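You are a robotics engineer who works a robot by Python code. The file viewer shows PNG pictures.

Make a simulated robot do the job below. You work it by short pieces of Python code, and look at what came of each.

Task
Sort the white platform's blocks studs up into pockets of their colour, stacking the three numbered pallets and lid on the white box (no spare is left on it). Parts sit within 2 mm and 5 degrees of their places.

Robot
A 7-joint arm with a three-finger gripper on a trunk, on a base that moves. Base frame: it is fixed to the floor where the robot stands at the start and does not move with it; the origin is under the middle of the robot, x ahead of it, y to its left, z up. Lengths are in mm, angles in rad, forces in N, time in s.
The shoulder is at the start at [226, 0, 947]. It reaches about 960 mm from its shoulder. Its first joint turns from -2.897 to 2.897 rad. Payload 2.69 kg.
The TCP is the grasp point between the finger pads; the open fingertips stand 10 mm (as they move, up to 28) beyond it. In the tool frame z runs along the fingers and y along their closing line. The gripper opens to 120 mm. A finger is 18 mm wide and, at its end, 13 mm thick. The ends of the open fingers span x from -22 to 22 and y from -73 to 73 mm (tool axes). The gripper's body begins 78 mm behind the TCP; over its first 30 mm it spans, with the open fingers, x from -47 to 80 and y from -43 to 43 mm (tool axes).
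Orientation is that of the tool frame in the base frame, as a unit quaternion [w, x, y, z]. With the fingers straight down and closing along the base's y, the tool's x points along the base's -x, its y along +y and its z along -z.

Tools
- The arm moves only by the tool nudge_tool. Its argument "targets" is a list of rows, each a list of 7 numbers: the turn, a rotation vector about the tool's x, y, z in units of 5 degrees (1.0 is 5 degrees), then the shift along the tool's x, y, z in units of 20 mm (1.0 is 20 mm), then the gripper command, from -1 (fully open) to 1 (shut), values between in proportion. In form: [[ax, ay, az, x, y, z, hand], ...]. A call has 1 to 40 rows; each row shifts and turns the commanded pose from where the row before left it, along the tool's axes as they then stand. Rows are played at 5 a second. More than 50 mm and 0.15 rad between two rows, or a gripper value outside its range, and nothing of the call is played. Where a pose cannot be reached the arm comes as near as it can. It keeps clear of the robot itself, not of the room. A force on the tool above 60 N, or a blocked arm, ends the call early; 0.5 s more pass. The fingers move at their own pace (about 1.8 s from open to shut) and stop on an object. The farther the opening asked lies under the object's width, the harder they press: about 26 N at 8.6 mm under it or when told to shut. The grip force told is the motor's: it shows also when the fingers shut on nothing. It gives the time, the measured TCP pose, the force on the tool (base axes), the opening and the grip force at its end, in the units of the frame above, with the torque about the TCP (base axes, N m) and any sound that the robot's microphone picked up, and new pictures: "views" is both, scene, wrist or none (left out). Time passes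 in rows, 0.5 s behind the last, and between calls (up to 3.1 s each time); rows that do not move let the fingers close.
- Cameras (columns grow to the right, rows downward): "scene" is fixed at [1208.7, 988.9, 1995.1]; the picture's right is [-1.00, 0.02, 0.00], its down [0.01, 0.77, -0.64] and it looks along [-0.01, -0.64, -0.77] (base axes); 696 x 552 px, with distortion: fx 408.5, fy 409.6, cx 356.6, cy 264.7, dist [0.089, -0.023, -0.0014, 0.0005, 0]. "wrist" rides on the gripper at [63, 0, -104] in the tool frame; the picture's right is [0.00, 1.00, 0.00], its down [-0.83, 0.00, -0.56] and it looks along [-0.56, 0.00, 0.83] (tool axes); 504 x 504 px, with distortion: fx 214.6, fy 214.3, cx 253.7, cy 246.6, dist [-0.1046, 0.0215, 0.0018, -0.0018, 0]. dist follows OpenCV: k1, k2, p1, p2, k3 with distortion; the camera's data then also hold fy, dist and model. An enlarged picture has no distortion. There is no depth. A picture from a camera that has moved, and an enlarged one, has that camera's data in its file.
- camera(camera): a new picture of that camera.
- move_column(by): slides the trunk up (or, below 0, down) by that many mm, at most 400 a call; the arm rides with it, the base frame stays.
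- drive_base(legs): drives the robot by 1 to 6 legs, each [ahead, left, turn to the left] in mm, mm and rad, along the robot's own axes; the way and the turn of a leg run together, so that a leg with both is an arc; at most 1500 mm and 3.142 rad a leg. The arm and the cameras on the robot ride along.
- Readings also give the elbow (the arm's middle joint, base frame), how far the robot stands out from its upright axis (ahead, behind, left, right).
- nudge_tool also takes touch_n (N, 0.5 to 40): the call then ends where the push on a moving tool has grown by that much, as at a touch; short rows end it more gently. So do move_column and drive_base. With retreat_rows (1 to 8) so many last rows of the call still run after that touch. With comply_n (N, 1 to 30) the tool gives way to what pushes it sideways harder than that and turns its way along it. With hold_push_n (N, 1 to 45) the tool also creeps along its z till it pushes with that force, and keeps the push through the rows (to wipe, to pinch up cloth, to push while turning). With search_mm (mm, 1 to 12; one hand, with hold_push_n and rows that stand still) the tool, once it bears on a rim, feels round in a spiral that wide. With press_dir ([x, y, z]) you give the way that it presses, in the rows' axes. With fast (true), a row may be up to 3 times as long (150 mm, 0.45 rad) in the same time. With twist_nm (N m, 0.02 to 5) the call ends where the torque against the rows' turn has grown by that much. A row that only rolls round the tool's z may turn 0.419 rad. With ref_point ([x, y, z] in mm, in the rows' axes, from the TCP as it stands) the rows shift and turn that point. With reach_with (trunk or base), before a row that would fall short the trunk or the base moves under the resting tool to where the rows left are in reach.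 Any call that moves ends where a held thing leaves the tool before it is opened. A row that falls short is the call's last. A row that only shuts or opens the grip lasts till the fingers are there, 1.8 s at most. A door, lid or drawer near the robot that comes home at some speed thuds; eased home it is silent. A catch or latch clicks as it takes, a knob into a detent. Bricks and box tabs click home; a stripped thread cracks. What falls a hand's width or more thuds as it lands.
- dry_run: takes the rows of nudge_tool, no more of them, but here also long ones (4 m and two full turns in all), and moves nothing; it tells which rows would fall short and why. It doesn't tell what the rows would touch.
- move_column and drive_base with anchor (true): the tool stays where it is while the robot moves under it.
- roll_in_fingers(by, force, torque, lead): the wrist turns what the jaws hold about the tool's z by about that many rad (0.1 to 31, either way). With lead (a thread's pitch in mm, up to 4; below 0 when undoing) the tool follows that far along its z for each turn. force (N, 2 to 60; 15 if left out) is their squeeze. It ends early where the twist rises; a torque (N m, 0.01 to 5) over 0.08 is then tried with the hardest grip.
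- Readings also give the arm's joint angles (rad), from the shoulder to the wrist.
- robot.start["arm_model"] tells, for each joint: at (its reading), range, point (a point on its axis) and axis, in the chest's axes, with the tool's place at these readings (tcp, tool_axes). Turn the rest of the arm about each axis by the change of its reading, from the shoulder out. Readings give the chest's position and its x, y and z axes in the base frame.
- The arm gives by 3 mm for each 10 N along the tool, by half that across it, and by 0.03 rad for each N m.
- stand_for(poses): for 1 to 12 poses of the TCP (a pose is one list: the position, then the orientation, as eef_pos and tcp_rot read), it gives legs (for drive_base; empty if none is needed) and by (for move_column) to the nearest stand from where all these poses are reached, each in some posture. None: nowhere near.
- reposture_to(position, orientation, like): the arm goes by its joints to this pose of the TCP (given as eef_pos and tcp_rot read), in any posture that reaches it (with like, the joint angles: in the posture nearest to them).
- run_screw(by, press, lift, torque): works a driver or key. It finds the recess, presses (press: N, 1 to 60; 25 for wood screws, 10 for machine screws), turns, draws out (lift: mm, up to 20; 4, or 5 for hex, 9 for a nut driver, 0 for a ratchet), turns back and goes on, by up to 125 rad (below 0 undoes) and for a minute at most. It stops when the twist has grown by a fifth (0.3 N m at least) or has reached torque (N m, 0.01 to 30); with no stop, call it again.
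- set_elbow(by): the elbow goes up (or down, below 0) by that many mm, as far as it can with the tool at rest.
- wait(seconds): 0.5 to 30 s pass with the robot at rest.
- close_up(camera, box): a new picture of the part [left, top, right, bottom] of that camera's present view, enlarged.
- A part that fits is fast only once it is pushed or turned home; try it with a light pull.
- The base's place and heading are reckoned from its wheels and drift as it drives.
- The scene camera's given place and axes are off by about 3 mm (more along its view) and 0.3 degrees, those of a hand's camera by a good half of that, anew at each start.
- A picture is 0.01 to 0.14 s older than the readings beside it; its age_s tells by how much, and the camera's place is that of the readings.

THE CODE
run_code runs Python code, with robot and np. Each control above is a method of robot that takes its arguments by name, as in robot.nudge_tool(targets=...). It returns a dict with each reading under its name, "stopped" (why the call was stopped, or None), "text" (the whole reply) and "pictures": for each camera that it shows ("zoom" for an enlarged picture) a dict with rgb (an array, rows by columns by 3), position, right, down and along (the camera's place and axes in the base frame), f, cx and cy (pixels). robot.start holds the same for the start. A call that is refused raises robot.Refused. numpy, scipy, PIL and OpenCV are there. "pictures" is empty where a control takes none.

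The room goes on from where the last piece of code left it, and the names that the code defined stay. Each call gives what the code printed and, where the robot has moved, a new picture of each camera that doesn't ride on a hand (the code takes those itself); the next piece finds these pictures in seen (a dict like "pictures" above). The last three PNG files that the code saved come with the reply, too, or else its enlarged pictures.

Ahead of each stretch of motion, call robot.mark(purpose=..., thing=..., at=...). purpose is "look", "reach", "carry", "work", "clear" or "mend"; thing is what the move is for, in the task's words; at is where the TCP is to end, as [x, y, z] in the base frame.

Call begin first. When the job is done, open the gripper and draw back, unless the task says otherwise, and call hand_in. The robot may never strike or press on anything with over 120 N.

Request:
begin()

```text
The code runs in /workdir/runs/start0.
time: 0.0
eef_pos: [130.7, -400.2, 1097.1]
tcp_rot: [0.0, -0.001, 1.0, 0.001]
contact_force: [0.1, 0.2, -0.3]
torque: [0.01, -0.04, -0.01]
width: 120.1
gripper_force: 0.1
joint angles: [0.819, 2.161, 1.054, 1.546, 0.923, 2.009, 0.466]
elbow: [399.4, -231.1, 1162.5]
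trunk travel left (down, up): [-524.0, 89.0]
robot x, y, heading: [-1.4, -1.1, 0.0]
stands out: [468.0, 306.0, 306.0, 482.0]
chest position: [126.6, 0.3, 946.6]
chest axes: [[1.0, 0.0, 0.0], [0.0, 1.0, 0.0], [0.0, 0.0, 1.0]]
at 0 s; pictures: scene
```

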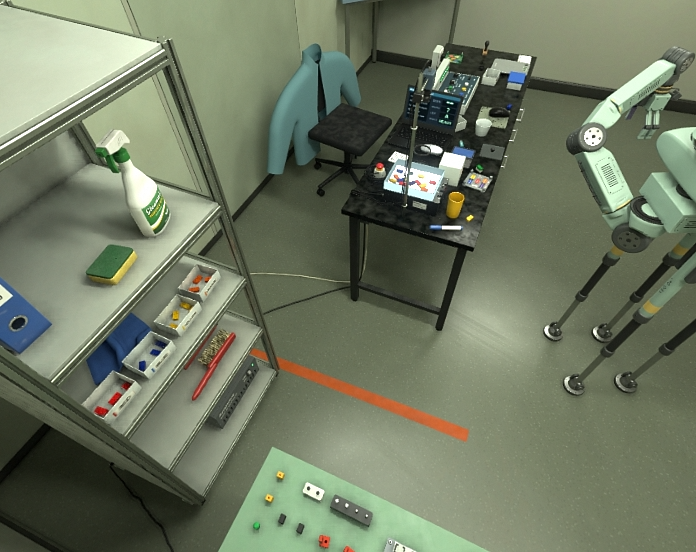

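```python
print(robot.start.keys())
print(robot.start['text'] if 'text' in robot.start else '')
print(robot.start['arm_model'])
from PIL import Image
r=robot.close_up(camera='scene', box=[370,130,510,240])
Image.fromarray(r['pictures']['zoom']['rgb']).save('z1.png')
print({k:v for k,v in r['pictures']['zoom'].items() if k!='rgb'}, r['pictures']['zoom']['rgb'].shape)
r=robot.camera(camera='wrist')
Image.fromarray(r['pictures']['wrist']['rgb']).save('w.png')
print({k:v for k,v in r['pictures']['wrist'].items() if k!='rgb'})
print(r['text'])
```

```text
dict_keys(['stopped', 'text', 'time', 'eef_pos', 'tcp_rot', 'contact_force', 'torque', 'width', 'gripper_force', 'joint angles', 'elbow', 'trunk travel left (down, up)', 'robot x, y, heading', 'stands out', 'chest position', 'chest axes', 'pictures', 'arm_model'])
time: 0.0
eef_pos: [130.7, -400.2, 1097.1]
tcp_rot: [0.0, -0.001, 1.0, 0.001]
contact_force: [0.1, 0.2, -0.3]
torque: [0.01, -0.04, -0.01]
width: 120.1
gripper_force: 0.1
joint angles: [0.819, 2.161, 1.054, 1.546, 0.923, 2.009, 0.466]
elbow: [399.4, -231.1, 1162.5]
trunk travel left (down, up): [-524.0, 89.0]
robot x, y, heading: [-1.4, -1.1, 0.0]
stands out: [468.0, 306.0, 306.0, 482.0]
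chest position: [126.6, 0.3, 946.6]
chest axes: [[1.0, 0.0, 0.0], [0.0, 1.0, 0.0], [0.0, 0.0, 1.0]]
{'at': [0.81891, 2.16002, 1.05348, 1.54689, 0.92398, 2.00887, 0.46653], 'range': [[-2.86234, 2.86234], [-1.15192, 2.16421], [-2.56563, 2.56563], [0.03491, 2.56563], [-2.86234, 2.86234], [-2.00713, 2.00713], [-3.00197, 3.00197]], 'point': [[100.0, 0.0, 100.0], [100.0, 0.0, 0.0], [161.3, -65.6, 60.0], [275.4, -232.5, 214.6], [203.0, -300.5, 282.7], [5.0, -400.2, 386.6], [5.0, -400.2, 316.6]], 'axis': [[0.0, 0.0, -1.0], [-0.7303, -0.6831, 0.0], [0.5679, -0.6072, 0.5557], [-0.0313, -0.6906, -0.7226], [-0.8087, -0.4074, 0.4243], [0.4499, -0.8931, 0.0], [-0.0002, -0.0001, -1.0]], 'slides': [False, False, False, False, False, False, False], 'tcp': [5.0, -400.2, 151.2], 'tool_axes': [[-1.0, -0.0002, 0.0002], [-0.0002, 1.0, -0.0001], [-0.0002, -0.0001, -1.0]]}
{'position': array([1208.7,  988.9, 1995.1]), 'right': array([-0.9998,  0.0182,  0.    ]), 'down': array([ 0.014 ,  0.7723, -0.6351]), 'along': array([-0.0115, -0.635 , -0.7725]), 'f': 2057.0, 'cx': -66.7, 'cy': 670.0, 'age_s': 0.022} (549, 696, 3)
{'position': array([  69.5, -401.8, 1203.7]), 'right': array([-0.0051,  1.    , -0.0018]), 'down': array([0.831 , 0.0053, 0.5563]), 'along': array([ 0.5563,  0.0014, -0.831 ]), 'f': 214.6, 'cx': 253.7, 'cy': 246.6, 'fy': 214.3, 'dist': array([-0.1046,  0.0215,  0.0018, -0.0018,  0.    ]), 'model': 'radial', 'age_s': 0.042}
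taken
at 0 s; pictures: z1.png, w.png
```

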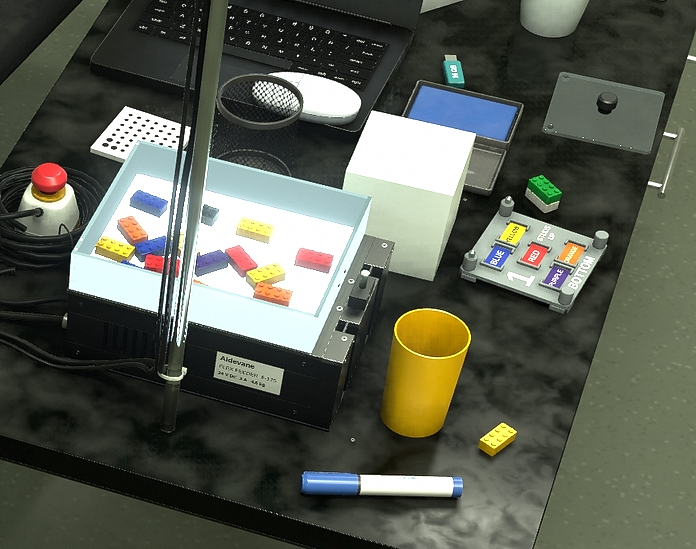

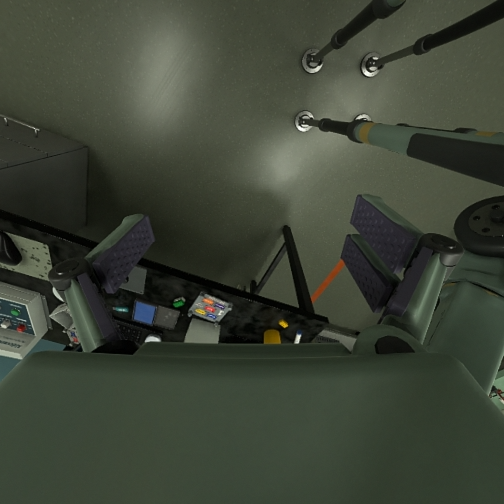

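```python
def zoom(cam, box, name):
    r=robot.close_up(camera=cam, box=box)
    p=r['pictures']['zoom']
    Image.fromarray(p['rgb']).save(name)
    return p
z1=zoom('scene',[378,150,458,215],'z1.png')
z2=zoom('scene',[440,135,515,200],'z2.png')
z3=zoom('scene',[400,30,550,150],'z3.png')
```

```text
at 0 s; pictures: z1.png, z2.png, z3.png
```

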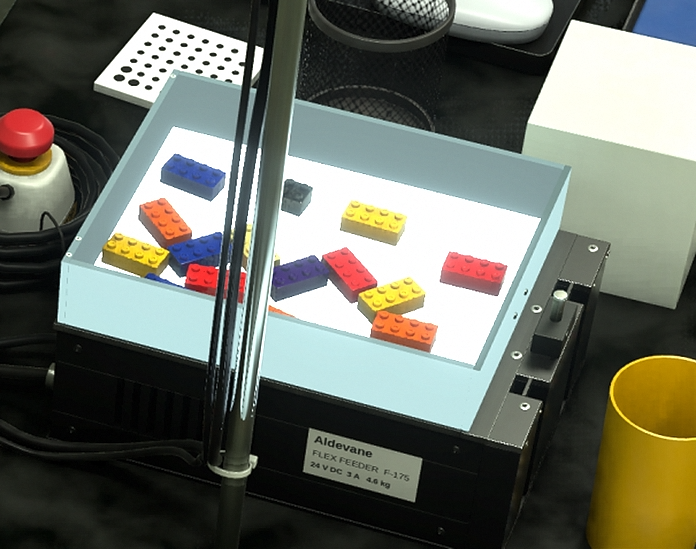

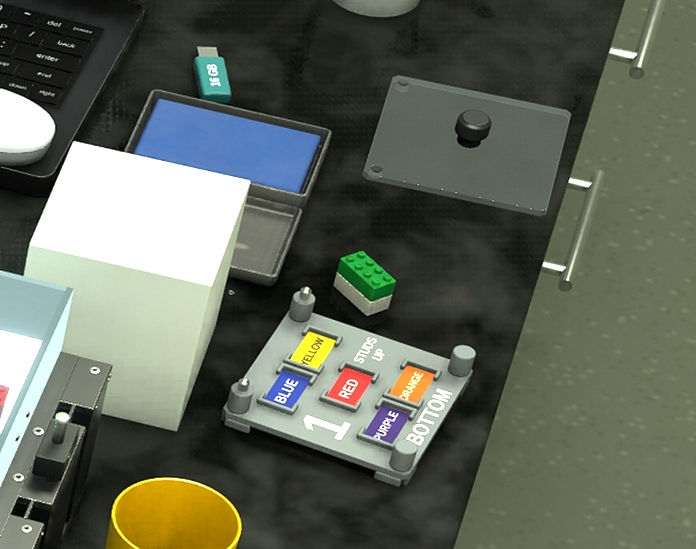

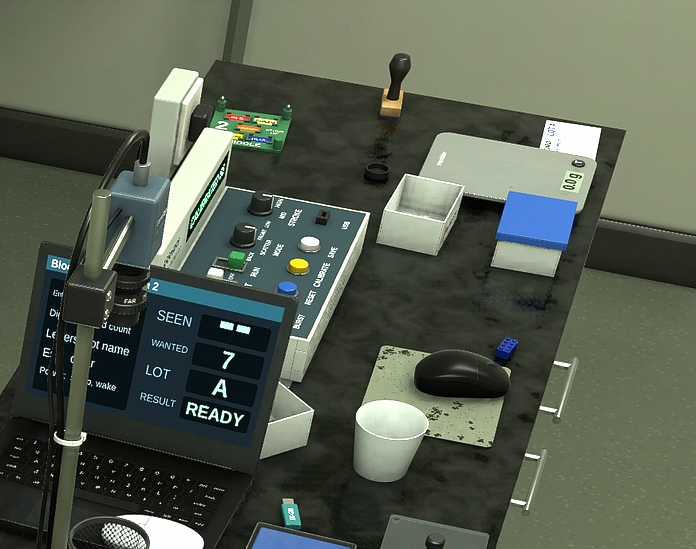

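```python
z4=zoom('scene',[425,35,485,85],'z1.png')
z5=zoom('scene',[190,430,500,552],'z2.png')
z6=zoom('scene',[60,240,290,450],'z3.png')
```

```text
at 0 s; pictures: z1.png, z2.png, z3.png
```

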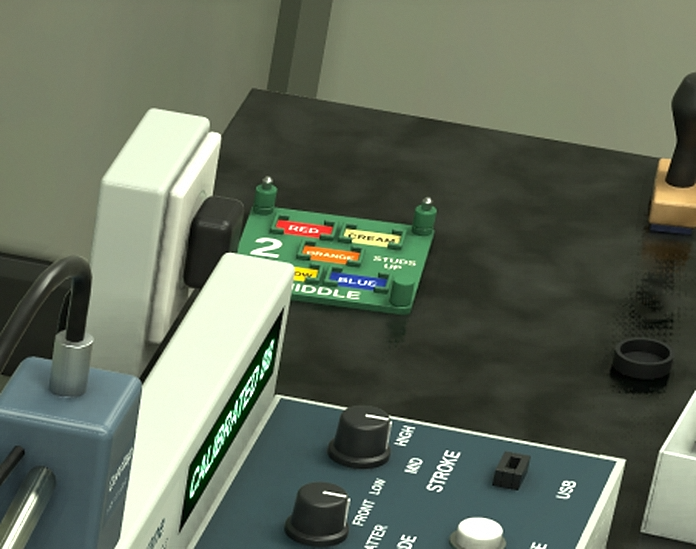

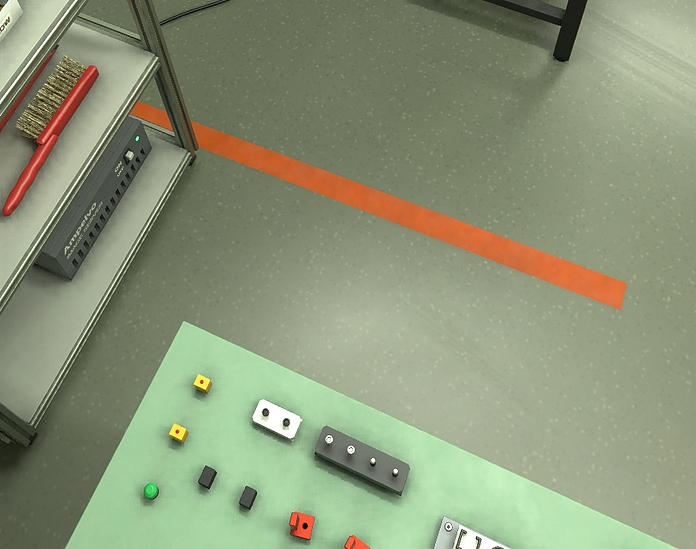

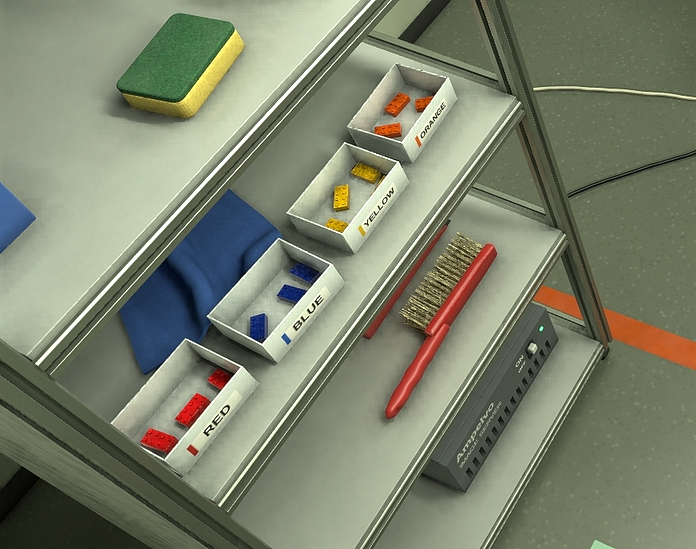

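```python
z4=zoom('scene',[330,30,550,260],'z1.png')
z5=zoom('wrist',[0,170,340,370],'z2.png')
z6=zoom('scene',[400,70,480,150],'z3.png')
```

```text
at 0 s; pictures: z1.png, z2.png, z3.png
```

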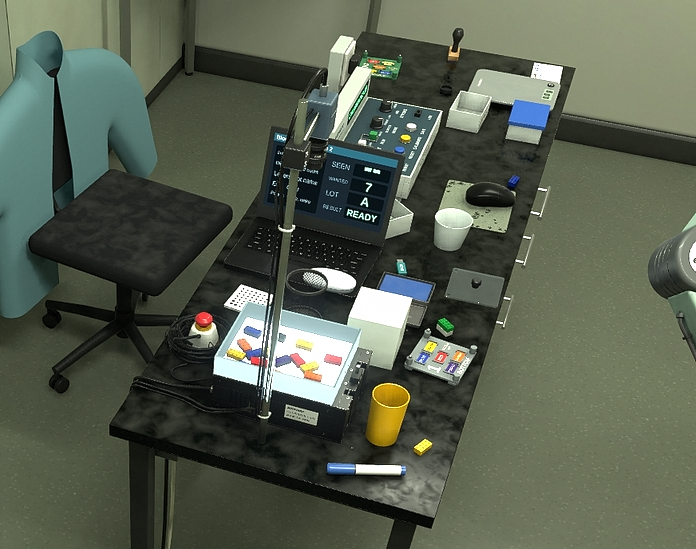

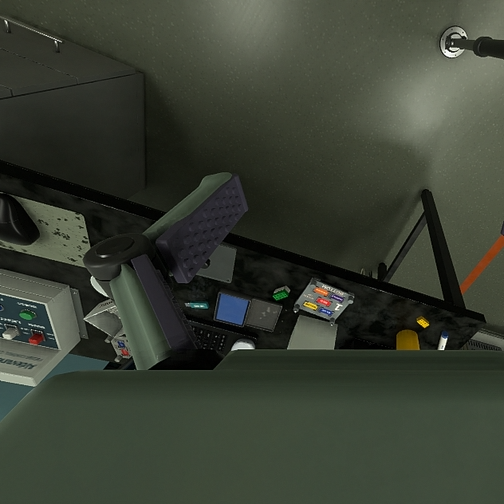

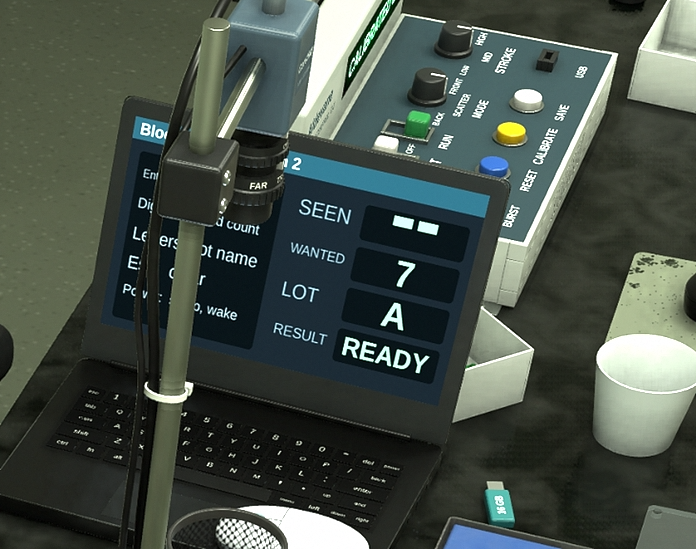

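```python
z4=zoom('wrist',[40,290,120,370],'z1.png')
z5=zoom('wrist',[170,275,250,355],'z2.png')
z6=zoom('scene',[520,30,696,420],'z3.png')
```

```text
at 0 s; pictures: z1.png, z2.png, z3.png
```

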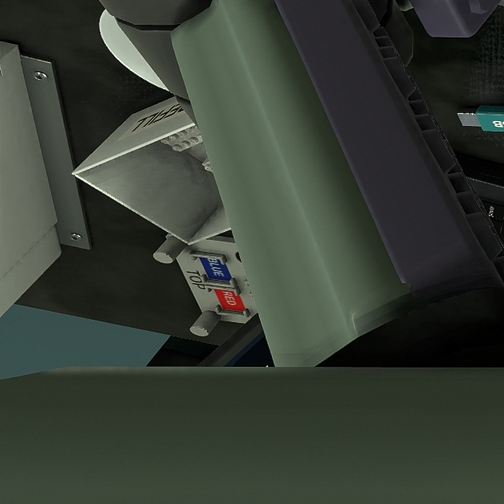

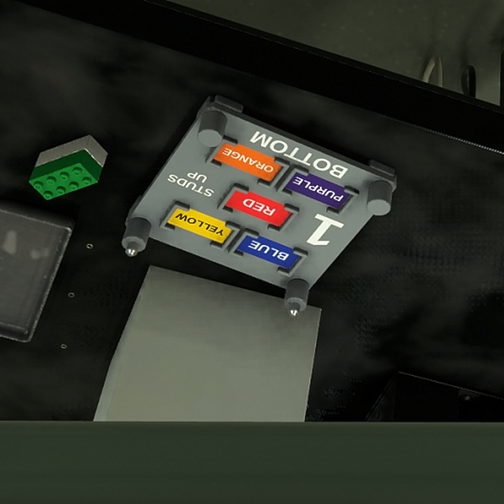

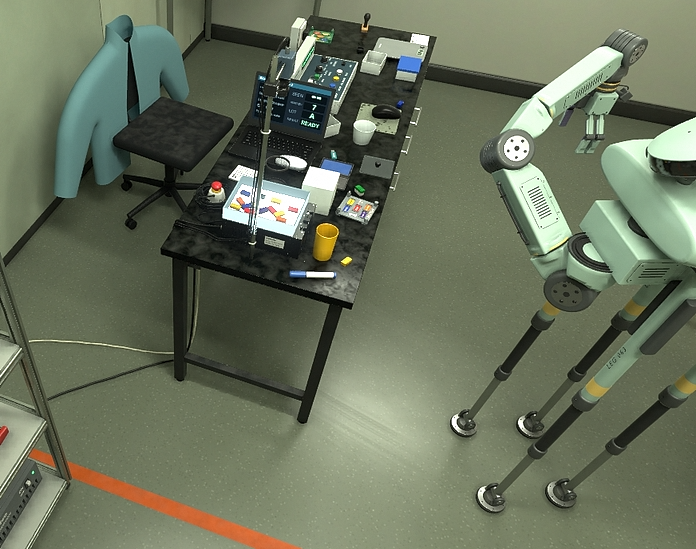

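```python
import cv2
from scipy.spatial.transform import Rotation as Rot
np.set_printoptions(precision=2, suppress=True, linewidth=160)
def camK(p):
    K=np.array([[p['f'],0,p['cx']],[0,p.get('fy',p['f']),p['cy']],[0,0,1.]])
    d=np.array(p.get('dist',np.zeros(5)),float)
    R=np.array([p['right'],p['down'],p['along']],float)
    U,_,Vt=np.linalg.svd(R); R=U@Vt
    return K,d,R,np.array(p['position'],float)
def ray(p,uv):
    K,d,R,c=camK(p)
    n=cv2.undistortPointsIter(np.array(uv,float).reshape(-1,1,2),K,d,None,None,(3,50,1e-9)).reshape(-1,2)
    v=np.c_[n,np.ones(len(n))]@R
    return c, v/np.linalg.norm(v,axis=1,keepdims=True)
def onz(p,uv,z):
    c,v=ray(p,uv)
    P=c+v*((z-c[2])/v[:,2])[:,None]
    return P[0] if np.ndim(uv)==1 else P
def proj(p,P):
    K,d,R,c=camK(p)
    Q=(np.array(P,float).reshape(-1,3)-c)@R.T
    uv,_=cv2.projectPoints(Q,np.zeros(3),np.zeros(3),K,d)
    uv=uv.reshape(-1,2)
    return uv[0] if np.ndim(P)==1 else uv
def tri(*obs):
    A=np.zeros((3,3));b=np.zeros(3);L=[]
    for p,uv in obs:
        c,v=ray(p,uv);v=v[0];M=np.eye(3)-np.outer(v,v);A+=M;b+=M@c;L.append((M,c))
    P=np.linalg.solve(A,b)
    return P,[round(float(np.linalg.norm(M@(P-c))),2) for M,c in L]
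# z2: scene pallet 1;  z5: wrist pallet 1
print('pin a',tri((z2,(306,290)),(z5,(131,254))))
print('pin b',tri((z2,(244,381)),(z5,(294,314))))
print('post c',tri((z2,(463,353)),(z5,(211,128))))
print('post d',tri((z2,(404,448)),(z5,(378,201))))
print('red',tri((z2,(351,386)),(z5,(259,207))))
print('box bot',tri((z2,(178,429)),(z5,(321,308))))
za=zoom('scene',[455,165,500,200],'z1.png')
zb=zoom('scene',[432,145,482,192],'z2.png')
zc=zoom('wrist',[185,285,235,335],'z3.png')
```

```text
pin a (array([ 630.34, -602.85,  764.14]), [4.21, 4.21])
pin b (array([ 680.42, -522.23,  764.78]), [3.58, 3.58])
post c (array([ 549.3 , -554.39,  753.92]), [1.53, 1.53])
post d (array([ 600.34, -473.52,  755.55]), [2.18, 2.18])
red (array([ 614.37, -537.56,  747.24]), [3.11, 3.11])
box bot (array([ 712.97, -514.01,  737.9 ]), [3.14, 3.14])
at 0 s; pictures: z1.png, z2.png, z3.png
```

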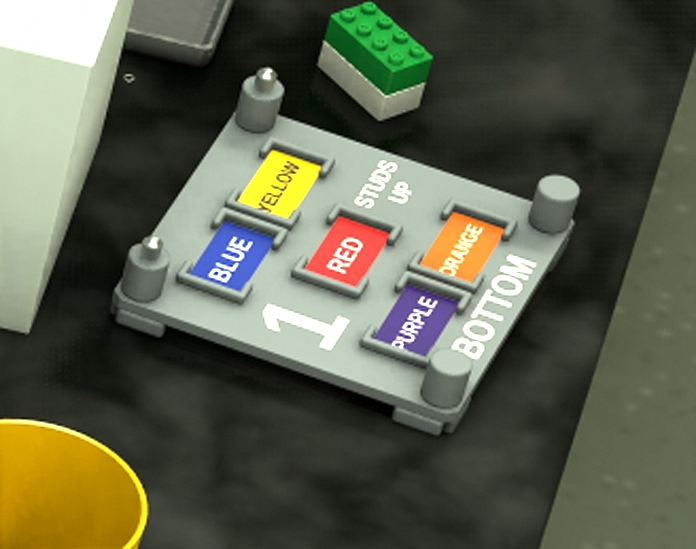

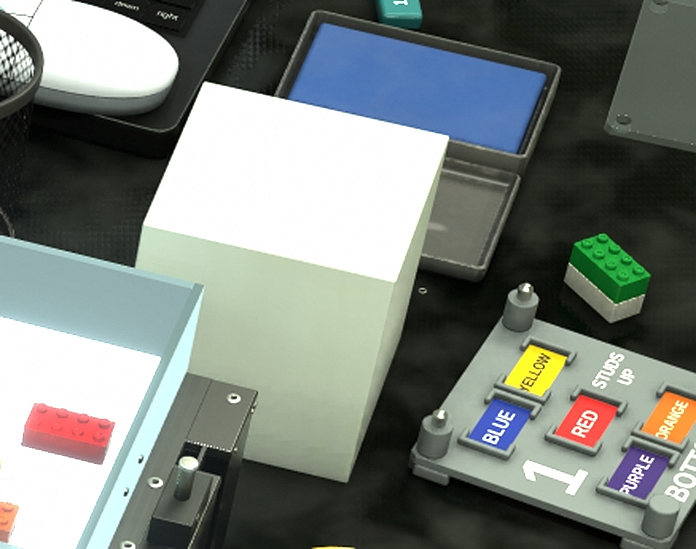

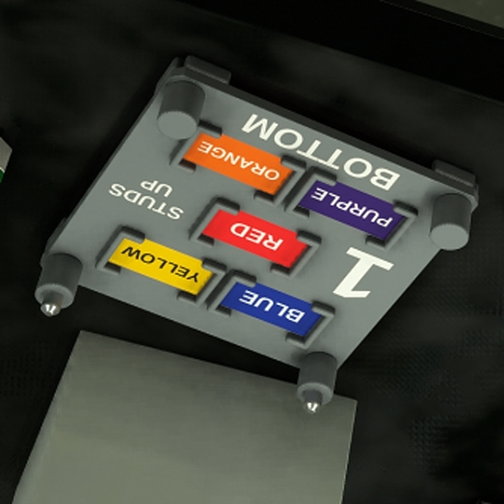

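```python
sc=robot.start['pictures']['scene']
ZT=738
for n,uv in dict(nearL=(341,210),nearR=(473,249),farR=(534,58),farL=(449,44)).items(): print(n,onz(sc,uv,ZT))
print('box bottom',onz(zb,(347,480),ZT))
for zz in (830,840,850,860):
    print(zz,onz(zb,[(207,83),(448,135),(392,282),(144,225)],zz).round(1).tolist())
print('pal2 pins',onz(z4 if False else zoom('scene',[425,35,485,85],'z1.png'),[(267,181),(428,202),(403,286)],ZT+22))
zl=zoom('scene',[475,138,510,168],'z2.png')
zf=zoom('scene',[380,158,450,210],'z3.png')
```

```text
nearL [1253.87 -360.97  738.  ]
nearR [ 713.48 -118.34  738.  ]
farR [   20.06 -1735.8    738.  ]
farL [  526.45 -1970.44   738.  ]
box bottom [ 713.31 -509.08  738.  ]
830 [[763.7, -644.5, 830.0], [673.2, -608.4, 830.0], [712.1, -515.7, 830.0], [802.4, -552.9, 830.0]]
840 [[767.5, -630.4, 840.0], [677.8, -594.7, 840.0], [716.3, -502.8, 840.0], [805.9, -539.6, 840.0]]
850 [[771.3, -616.4, 850.0], [682.4, -580.9, 850.0], [720.6, -489.9, 850.0], [809.4, -526.4, 850.0]]
860 [[775.1, -602.4, 860.0], [687.0, -567.2, 860.0], [724.9, -477.0, 860.0], [812.9, -513.2, 860.0]]
pal2 pins [[  562.09 -1811.52   760.  ]
 [  472.79 -1782.82   760.  ]
 [  505.64 -1678.45   760.  ]]
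at 0 s; pictures: z1.png, z2.png, z3.png
```

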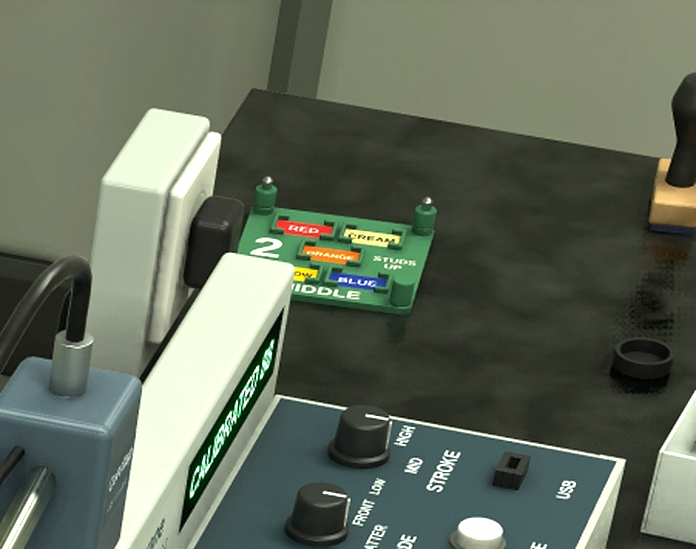

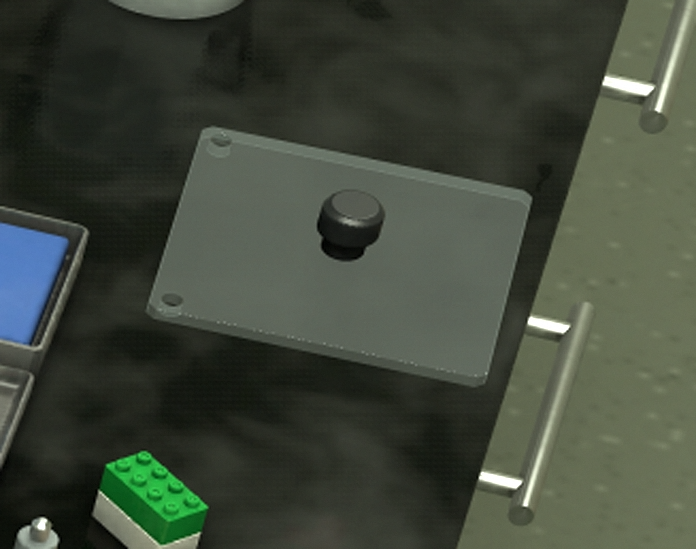

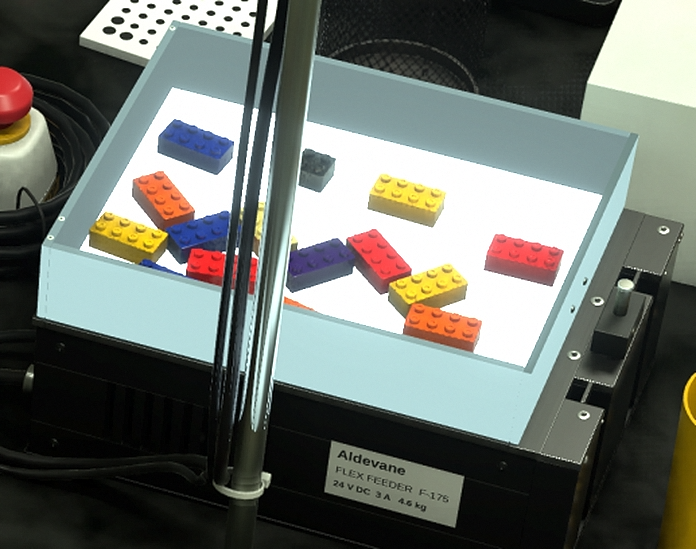

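```python
zp=zoom('scene',[375,65,455,225],'z1.png')
zq=zoom('scene',[405,65,450,110],'z2.png')
zr=zoom('scene',[385,190,445,230],'z3.png')
print(zp['rgb'].shape,zq['rgb'].shape,zr['rgb'].shape)
```

```text
(549, 696, 3) (549, 696, 3) (549, 696, 3)
at 0 s; pictures: z1.png, z2.png, z3.png
```

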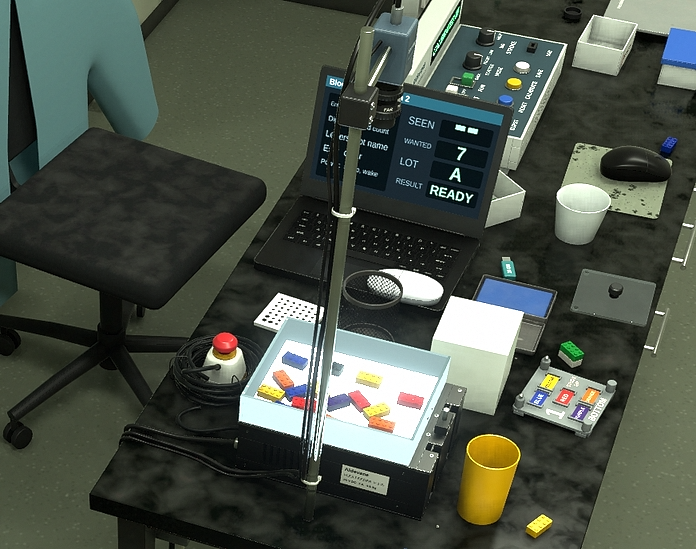

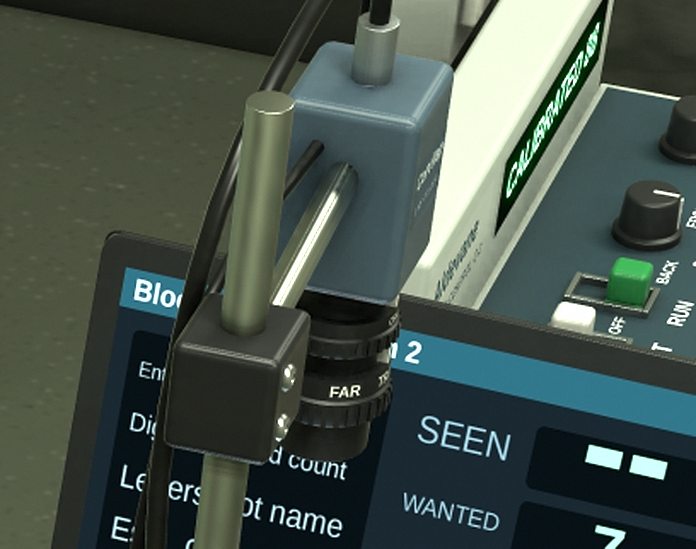

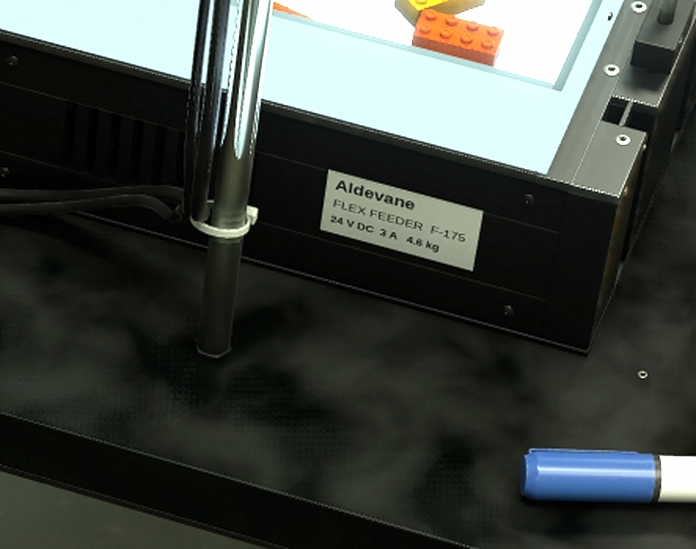

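```python
TH=np.radians(-23.3); TO=np.array([713.5,-118.3])
TU=np.array([np.cos(TH),np.sin(TH)]); TV=np.array([-np.sin(TH),np.cos(TH)])
def tt(P):
    P=np.array(P,float); q=P[...,:2]-TO
    return np.concatenate([np.stack([q@TU,q@TV],-1),P[...,2:]],-1)
def ft(Q):
    Q=np.array(Q,float)
    return np.concatenate([TO+Q[...,:1]*TU+Q[...,1:2]*TV,Q[...,2:]],-1)
def height(p,uv,xy):
    c,v=ray(p,uv);v=v[0]
    t=((np.array(xy[:2])-c[:2])@v[:2])/(v[:2]@v[:2]); return c+t*v
pb=onz(zr,(214,350),ZT);print('pole',pb,tt(pb))
print('pole top',height(zq,(269,103),pb),'clamp bot',height(zq,(228,445),pb))
fb=onz(zr,(587,352),ZT);print('feeder corner',fb,tt(fb)); print('feeder top',height(zr,(622,196),fb))
for zz in (815,825,835):
    print(zz,'plat far corners',tt(onz(zf,[(172,88),(602,194)],zz)).round(0).tolist(),' wall bottom near',tt(onz(zf,[(38,316),(513,444)],zz)).round(0).tolist())
for zz in (855,865,875,885):
    print(zz,'rim',tt(onz(zf,[(172,21),(638,134),(553,373),(41,246)],zz)).round(0).tolist())
for zz in (1150,1200,1250,1300):
    print(zz,'lens',tt(onz(zq,(330,440),zz)),'camtop',tt(onz(zq,(373,78),zz+90)))
print('box',tt(onz(zb,[(207,83),(448,135),(392,282),(144,225)],833)))
print('lid',tt(onz(zl,[(205,128),(532,194),(486,375),(147,308)],742)))
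print('cup',tt(onz(zp,(483,505),ZT)),height(zp,(493,449),onz(zp,(483,505),ZT)))
print('pen cup',tt(onz(zp,(368,340),ZT)),height(zp,(372,288),onz(zp,(368,340),ZT)))
print('laptop',tt(onz(zp,[(254,266),(452,315),(480,240),(305,195)],ZT+10)))
print('laptop top',height(zp,(513,105),onz(zp,(480,240),ZT+10)))
print('pal1',tt([614,-537,747]),'pal2',tt([540,-1745,745]),'robot',tt([0,0,0]))
print('pal3',tt(onz(z4 if False else zoom('wrist',[40,290,120,370],'z1.png'),[(163,255),(200,329),(214,267),(230,300)],ZT+10)))
```

```text
pole [ 979.56 -313.59  738.  ] [321.61 -74.12 738.  ]
pole top [ 980.01 -313.67 1357.53] clamp bot [ 979.89 -313.64 1264.45]
feeder corner [ 838.79 -309.95  738.  ] [ 190.88 -126.46  738.  ]
feeder top [ 837.76 -309.65  816.77]
815 plat far corners [[435.0, -307.0, 815.0], [230.0, -308.0, 815.0]]  wall bottom near [[438.0, -131.0, 815.0], [221.0, -129.0, 815.0]]
825 plat far corners [[432.0, -295.0, 825.0], [228.0, -295.0, 825.0]]  wall bottom near [[434.0, -120.0, 825.0], [220.0, -118.0, 825.0]]
835 plat far corners [[428.0, -282.0, 835.0], [226.0, -282.0, 835.0]]  wall bottom near [[431.0, -108.0, 835.0], [218.0, -107.0, 835.0]]
855 rim [[437.0, -303.0, 855.0], [219.0, -303.0, 855.0], [211.0, -133.0, 855.0], [438.0, -130.0, 855.0]]
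865 rim [[433.0, -290.0, 865.0], [217.0, -290.0, 865.0], [209.0, -121.0, 865.0], [434.0, -118.0, 865.0]]
875 rim [[430.0, -276.0, 875.0], [215.0, -276.0, 875.0], [208.0, -109.0, 875.0], [431.0, -106.0, 875.0]]
885 rim [[426.0, -263.0, 885.0], [213.0, -263.0, 885.0], [206.0, -98.0, 885.0], [427.0, -94.0, 885.0]]
1150 lens [ 341.19 -290.5  1150.  ] camtop [ 353.58 -338.36 1240.  ]
1200 lens [ 322.01 -201.56 1200.  ] camtop [ 331.29 -235.65 1290.  ]
1250 lens [ 302.82 -112.62 1250.  ] camtop [ 308.99 -132.94 1340.  ]
1300 lens [ 283.63  -23.68 1300.  ] camtop [ 286.69  -30.23 1390.  ]
box [[ 253.57 -459.1   833.  ]
 [ 156.47 -461.72  833.  ]
 [ 155.55 -361.52  833.  ]
 [ 252.95 -359.91  833.  ]]
lid [[ 109.13 -729.42  742.  ]
 [   3.08 -733.24  742.  ]
 [   0.19 -630.17  742.  ]
 [ 106.76 -624.43  742.  ]]
cup [ 125.42 -181.94  738.  ] [ 760.99 -336.46  829.38]
pen cup [ 356.26 -450.69  738.  ] [ 867.17 -674.13  823.67]
laptop [[ 559.99 -543.61  748.  ]
 [ 259.39 -538.12  748.  ]
 [ 267.36 -735.5   748.  ]
 [ 549.41 -751.91  748.  ]]
laptop top [ 661.45 -897.63  963.49]
pal1 [  74.23 -423.91  747.  ] pal2 [  484.08 -1562.66   745.  ] robot [-702.1  -173.57    0.  ]
pal3 [[ 463.54 -914.35  748.  ]
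 [ 559.56 -897.22  748.  ]
 [ 465.23 -882.08  748.  ]
 [ 507.12 -874.02  748.  ]]
at 0 s; pictures: z1.png
```

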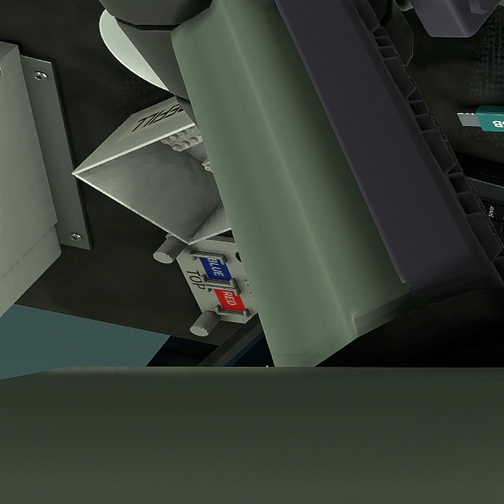

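```python
zg=zoom('scene',[620,40,696,150],'z1.png')
zh=zoom('scene',[630,90,680,145],'z2.png')
def rect(p,center,ang,half,z,res=6):
    # top view about center; image right = direction ang, image up = ang+90deg
    n=int(2*half*res); g=(np.arange(n)+.5)/res-half
    X,Y=np.meshgrid(g,-g); c,s=np.cos(ang),np.sin(ang)
    P=np.stack([center[0]+c*X-s*Y,center[1]+s*X+c*Y,np.full_like(X,z)],-1).reshape(-1,3)
    K,d,R,cc=camK(p); Q=(P-cc)@R.T; x=Q[:,0]/Q[:,2]; y=Q[:,1]/Q[:,2]; r2=x*x+y*y
    k=1+d[0]*r2+d[1]*r2*r2
    xd=x*k+2*d[2]*x*y+d[3]*(r2+2*x*x); yd=y*k+d[2]*(r2+2*y*y)+2*d[3]*x*y
    u=(K[0,0]*xd+K[0,2]).reshape(n,n).astype(np.float32); v=(K[1,1]*yd+K[1,2]).reshape(n,n).astype(np.float32)
    return cv2.remap(p['rgb'],u,v,cv2.INTER_CUBIC)
def grid(im,half,res,step=10):
    im=im.copy(); n=im.shape[0]
    for a in np.arange(-(half//step)*step,half+1,step):
        k=int(round((a+half)*res))
        for b in np.arange(-(half//step)*step,half+1,step):
            cv2.drawMarker(im,(k,int(round((b+half)*res))),(255,0,255),cv2.MARKER_CROSS,5,1)
    return im
c1=onz(zc,(256,237),746); print(c1)
Image.fromarray(grid(rect(zc,c1,np.radians(-31.5-90),70,746),70,6)).save('z3.png')
print('feet',onz(sc,[(553,333),(602,336),(574,387),(626,384)],0))
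```

```text
[ 619.7  -540.82  746.  ]
feet [[ 115.87 -149.31    0.  ]
 [-133.79 -129.7     0.  ]
 [ 114.86  153.2     0.  ]
 [-139.85  137.05    0.  ]]
at 0 s; pictures: z1.png, z2.png, z3.png
```

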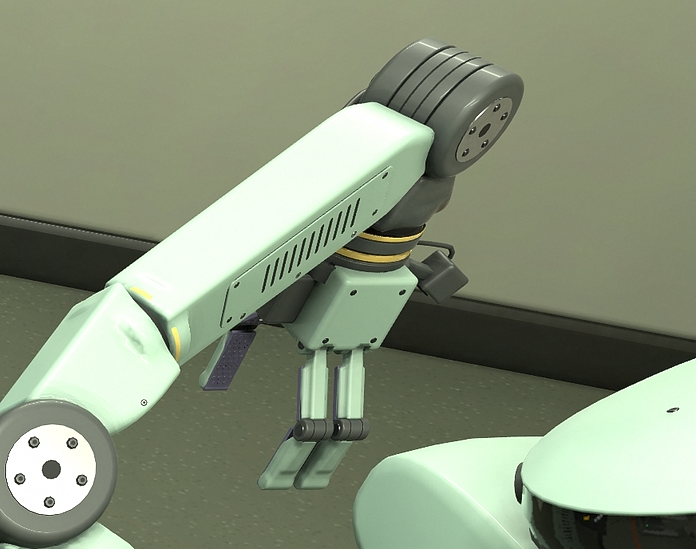

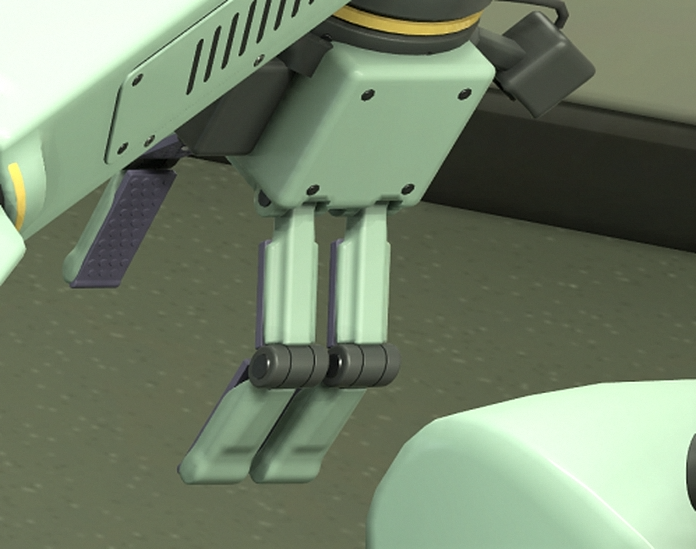

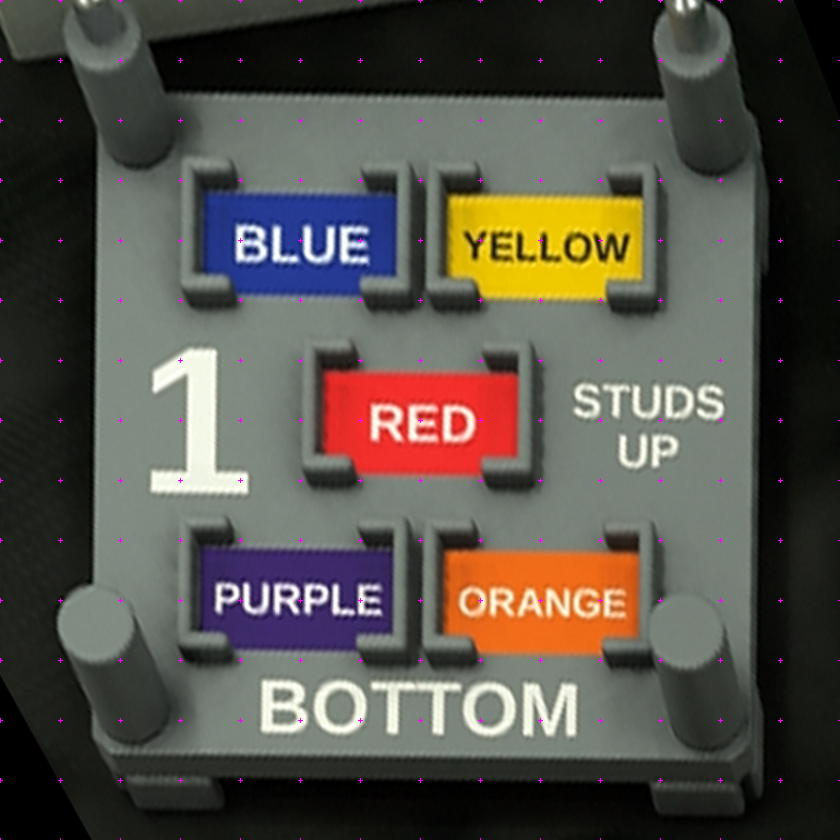

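```python
AM=robot.start['arm_model']
def Rq(q): return Rot.from_quat([q[1],q[2],q[3],q[0]]).as_matrix()
def qR(R):
    q=Rot.from_matrix(R).as_quat(); return [float(q[3]),float(q[0]),float(q[1]),float(q[2])]
def Rdown(yaw):
    c,s=np.cos(yaw),np.sin(yaw)
    return np.array([[c,s,0],[s,-c,0],[0,0,-1.]])   # tool x at heading yaw
def yawof(R): return np.arctan2(R[1,0],R[0,0])
def fk(q):
    R=np.eye(3);t=np.zeros(3);pts=[]
    for i in range(7):
        p=np.array(AM['point'][i]);a=np.array(AM['axis'][i]);a=a/np.linalg.norm(a)
        pts.append(R@p+t)
        Ri=Rot.from_rotvec(a*(q[i]-AM['at'][i])).as_matrix()
        t=t+R@(p-Ri@p);R=R@Ri
    return R@np.array(AM['tcp'])+t, R@np.array(AM['tool_axes']).T, np.array(pts)
print(fk(np.zeros(7)))
print(fk([0,np.pi/2,0,0,0,0,0]))
st=robot.start
print({k:st[k] for k in ('eef_pos','tcp_rot','joint angles','robot x, y, heading','chest position')})
r=robot.dry_run(targets=[[0,0,3,-5,2,1,-1]])
print(r)
def down_pose(Q,yaw): return list(map(float,ft(Q)))+qR(Rdown(TH+np.radians(yaw)))
r=robot.stand_for(poses=[down_pose([74,-424,750],90),down_pose([204,-410,900],-90),down_pose([420,-150,850],-90)])
print(r)
```

```text
(array([ 100.01,   -0.03, -955.41]), array([[-1., -0., -0.],
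       [-0.,  1., -0.],
       [ 0., -0., -1.]]), array([[ 100.  ,    0.  ,  100.  ],
       [ 100.  ,    0.  ,    0.  ],
       [  99.99,   -0.04, -107.99],
       [ 135.29,   -0.02, -360.04],
       [ 100.01,   -0.05, -475.18],
       [  99.99,   -0.03, -720.01],
       [  99.99,   -0.04, -790.01]]))
(array([1055.41,    0.09,    0.01]), array([[-0., -0.,  1.],
       [-0.,  1.,  0.],
       [-1., -0., -0.]]), array([[100.  ,   0.  , 100.  ],
       [100.  ,   0.  ,   0.  ],
       [207.99,  -0.03,  -0.01],
       [460.04,   0.02,  35.29],
       [575.18,   0.01,   0.01],
       [820.01,   0.06,  -0.01],
       [890.01,   0.07,  -0.01]]))
{'eef_pos': [130.7, -400.2, 1097.1], 'tcp_rot': [0.0, -0.001, 1.0, 0.001], 'joint angles': [0.819, 2.161, 1.054, 1.546, 0.923, 2.009, 0.466], 'robot x, y, heading': [-1.4, -1.1, 0.0], 'chest position': [126.6, 0.3, 946.6]}
{'stopped': None, 'text': 'every row is in reach', 'every row is in reach': '', 'pictures': {}}
{'stopped': None, 'text': 'legs: [[300.0, -225.0, 0.0]]\nby: 0.0', 'legs': [[300.0, -225.0, 0.0]], 'by': 0.0, 'pictures': {}}
at 0 s; pictures: scene
```

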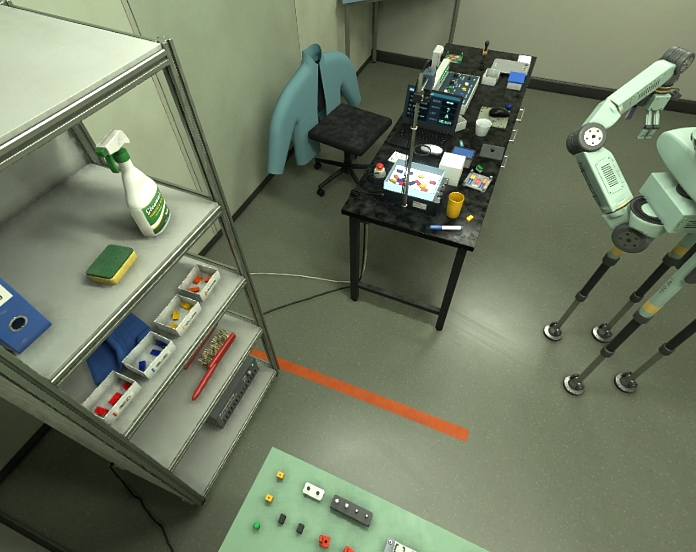

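```python
from scipy.optimize import least_squares
LO=np.array(AM['range'])[:,0];HI=np.array(AM['range'])[:,1]
def ik(p,R,q0,elb=None,w=1.0):
    def f(q):
        t,Rr,pts=fk(q)
        e=list(t-p)+list(200*Rot.from_matrix(Rr@R.T).as_rotvec())
        if elb is not None: e.append(w*(pts[3][2]-elb))
        else: e+=list(0.05*(q-q0))
        return e
    s=least_squares(f,np.clip(q0,LO+1e-3,HI-1e-3),bounds=(LO,HI))
    return s.x,np.linalg.norm(s.fun[:6])
def test(Q,yaw,rob,zc,elb,q0):
    ch=np.array([rob[0]+127,rob[1],zc]);p=np.array(Q)-ch
    q,e=ik(p,Rdown(np.radians(yaw)),np.array(q0),None if elb is None else elb-zc,0.1)
    pts=fk(q)[2]+ch
    print(Q,yaw,'err %.1f'%e,'q',q,'elbow',pts[3].round(0))
    return q
q0=np.array(AM['at'])
for zc in (947,1030):
  print('zc',zc)
  rob=(-396,-500)
  q=test([74,-424,900],180,rob,zc,None,[-1,1.8,1.5,2,0,1.6,0])
  for Q,y,e in [([74,-424,750],-8,1000),([74,-424,750],82,1000),([74,-424,750],-98,1000),([204,-410,850],90,1080),([204,-410,850],-90,1080),([204,-410,850],0,1080),([204,-410,980],-90,1150),([325,-215,845],-90,1080),([420,-150,845],-90,1080),([240,-150,845],0,1080)]:
    test(Q,y,rob,zc,e,q)
```

```text
zc 947
[74, -424, 900] 180 err 0.0 q [-1.42  1.56  0.88  2.43  1.02  2.01  2.01] elbow [ -88. -148.  966.]
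[74, -424, 750] -8 err 9.6 q [-1.6   1.71  1.46  2.57  1.37  1.53 -0.83] elbow [-145. -143. 1000.]
[74, -424, 750] 82 err 109.3 q [-1.1   1.49  1.4   2.57  1.39  2.01  3.  ] elbow [  25. -195.  923.]
[74, -424, 750] -98 err 9.6 q [-1.6   1.71  1.46  2.57  1.37  1.53  0.74] elbow [-144. -143. 1000.]
[204, -410, 850] 90 err 123.9 q [-1.11  1.58  1.15  2.34  1.4   2.01  3.  ] elbow [  21. -193.  966.]
[204, -410, 850] -90 err 0.0 q [-1.38  1.93  1.36  2.14  1.16  1.55  0.78] elbow [ -73. -178. 1080.]
[204, -410, 850] 0 err 0.0 q [-1.38  1.93  1.36  2.14  1.16  1.55 -0.79] elbow [ -73. -178. 1080.]
[204, -410, 980] -90 err 0.0 q [-1.42  2.13  1.17  1.93  0.9   1.69  0.9 ] elbow [ -91. -211. 1150.]
[325, -215, 845] -90 err 0.0 q [-1.27  1.96  1.66  1.45  1.18  1.53  1.41] elbow [ -36. -191. 1080.]
[420, -150, 845] -90 err 0.0 q [-0.82  2.01  2.27  0.73  0.77  1.5   1.85] elbow [  80. -274. 1080.]
[240, -150, 845] 0 err 0.0 q [-1.53  1.95  1.6   1.59  1.19  1.54 -0.04] elbow [-121. -167. 1080.]
zc 1030
[74, -424, 900] 180 err 0.0 q [-1.52  1.48  1.13  2.56  1.24  1.88  2.07] elbow [-118. -142. 1014.]
[74, -424, 750] -8 err 8.9 q [-1.59  1.5   1.73  2.57  1.71  1.55 -0.84] elbow [-142. -140. 1000.]
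[74, -424, 750] 82 err 88.0 q [-0.87  2.16  2.33  2.57  1.94  0.87  3.  ] elbow [  51. -277. 1211.]
[74, -424, 750] -98 err 8.9 q [-1.59  1.5   1.73  2.57  1.71  1.55  0.73] elbow [-142. -140. 1000.]
[204, -410, 850] 90 err 112.4 q [-1.23  2.16  1.76  2.55  1.79  1.11  3.  ] elbow [ -35. -227. 1226.]
[204, -410, 850] -90 err 0.0 q [-1.35  1.7   1.48  2.21  1.41  1.57  0.71] elbow [ -57. -160. 1080.]
[204, -410, 850] 0 err 0.0 q [-1.35  1.7   1.48  2.21  1.41  1.57 -0.86] elbow [ -57. -160. 1080.]
[204, -410, 980] -90 err 0.0 q [-1.35  1.88  1.22  2.08  1.13  1.71  0.76] elbow [ -63. -175. 1150.]
[325, -215, 845] -90 err 0.0 q [-1.28  1.71  1.59  1.51  1.43  1.56  1.34] elbow [ -34. -168. 1080.]
[420, -150, 845] -90 err 0.0 q [-0.95  1.73  1.74  0.83  1.34  1.55  1.7 ] elbow [  67. -231. 1080.]
[240, -150, 845] 0 err 0.0 q [-1.54  1.71  1.57  1.65  1.43  1.56 -0.11] elbow [-122. -145. 1080.]
at 0 s; pictures: none, as the robot has not moved
```

```python
S={'r':robot.start}
LOG=[]
def upd(r,quiet=False):
    if 'eef_pos' in r: S['r']=r; LOG.append({k:v for k,v in r.items() if k not in('pictures','text')})
    if not quiet: show()
    return r
def cur(): r=S['r']; return np.array(r['eef_pos'],float),Rq(r['tcp_rot'])
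def show():
    r=S['r'];p,R=cur()
    print('t',r['time'],'stop',r['stopped'],'| T',tt(p).round(1),'yaw %.2f'%np.degrees((yawof(R)-TH+np.pi)%(2*np.pi)-np.pi),'tilt',np.degrees(R[:2,2]).round(2),'| w',r['width'],'gf',r['gripper_force'],'F',r['contact_force'],'| elbow',tt(r['elbow']).round(0),'q',r['joint angles'],'chest z',r['chest position'][2])
    for l in r['text'].split('\n'):
        if any(k in l.lower() for k in('sound','heard','short','click','thud','stop','felt')): print('   >>',l)
def leg_to(Q,head=TH):
    x,y,h=S['r']['robot x, y, heading'];d=ft(Q)[:2]-np.array([x,y]);th=head-h
    c,s=np.cos(h),np.sin(h);d=np.array([c*d[0]+s*d[1],-s*d[0]+c*d[1]])
    if abs(th)>1e-4:
        V=np.array([[np.sin(th),-(1-np.cos(th))],[1-np.cos(th),np.sin(th)]])/th; d=np.linalg.solve(V,d)
    return [float(d[0]),float(d[1]),float(th)]
leg=leg_to([-432,-470]);print(leg)
robot.mark(purpose='reach',thing='pallet 1',at=[float(a) for a in ft([70,-424,960])])
r=upd(robot.drive_base(legs=[leg]));print(r['text'])
```

```text
[207.25539900838896, -345.8851578502507, -0.4066617157146788]
t 3.5 stop None | T [-309.9 -866.6 1097.7] yaw 179.65 tilt [0. 0.] | w 120.1 gf 0.0 F [0.0, -0.2, -1.0] | elbow [ -41. -705. 1162.] q [0.819, 2.161, 1.054, 1.546, 0.923, 2.009, 0.466] chest z 947.4
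time: 3.5
eef_pos: [86.1, -791.6, 1097.7]
tcp_rot: [0.0, 0.205, 0.979, 0.0]
contact_force: [0.0, -0.2, -1.0]
torque: [-0.01, 0.02, -0.04]
width: 120.1
gripper_force: 0.0
joint angles: [0.819, 2.161, 1.054, 1.546, 0.923, 2.009, 0.466]
elbow: [396.9, -749.3, 1161.9]
trunk travel left (down, up): [-524.0, 89.0]
robot x, y, heading: [124.8, -375.4, -0.411]
stands out: [469.0, 306.0, 306.0, 482.0]
chest position: [241.1, -424.1, 947.4]
chest axes: [[0.9162, -0.4007, -0.0001], [0.4007, 0.9162, 0.0001], [0.0001, -0.0002, 1.0]]
at 4 s; pictures: scene
```

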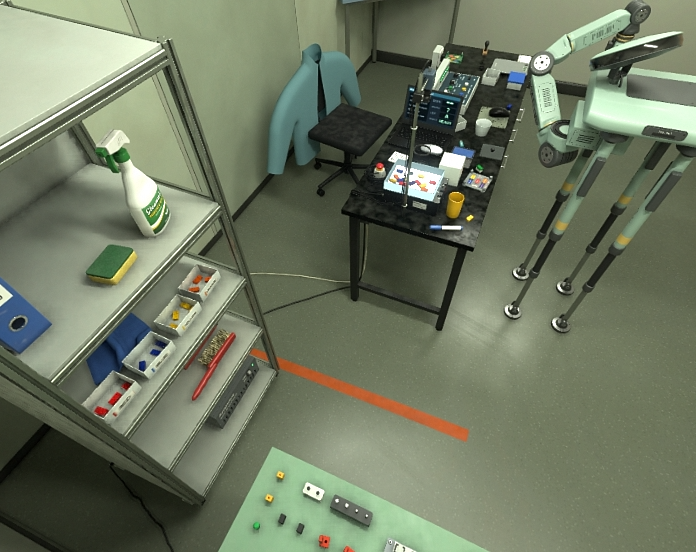

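```python
def wpic(name='w.png',scale=2):
    r=robot.camera(camera='wrist');p=r['pictures']['wrist']
    if name: Image.fromarray(cv2.resize(p['rgb'],None,fx=scale,fy=scale,interpolation=cv2.INTER_CUBIC)).save(name)
    p['tcp']=cur()
    return p
def zoom(cam, box, name=None):
    r=robot.close_up(camera=cam, box=[float(b) for b in box])
    p=r['pictures']['zoom'];p['tcp']=cur()
    if name: Image.fromarray(p['rgb']).save(name)
    return p
def camtool(p):
    K,d,R,c=camK(p);t,Rt=p['tcp'];return Rt.T@(c-t),R@Rt
w1=wpic()
print(camtool(w1))
w1z=zoom('wrist',[190,280,330,400],'z1.png')
```

```text
(array([  63.16,   -3.86, -106.7 ]), array([[ 0.  ,  1.  ,  0.  ],
       [-0.83,  0.  , -0.55],
       [-0.55,  0.  ,  0.83]]))
at 4 s; pictures: w.png, z1.png
```

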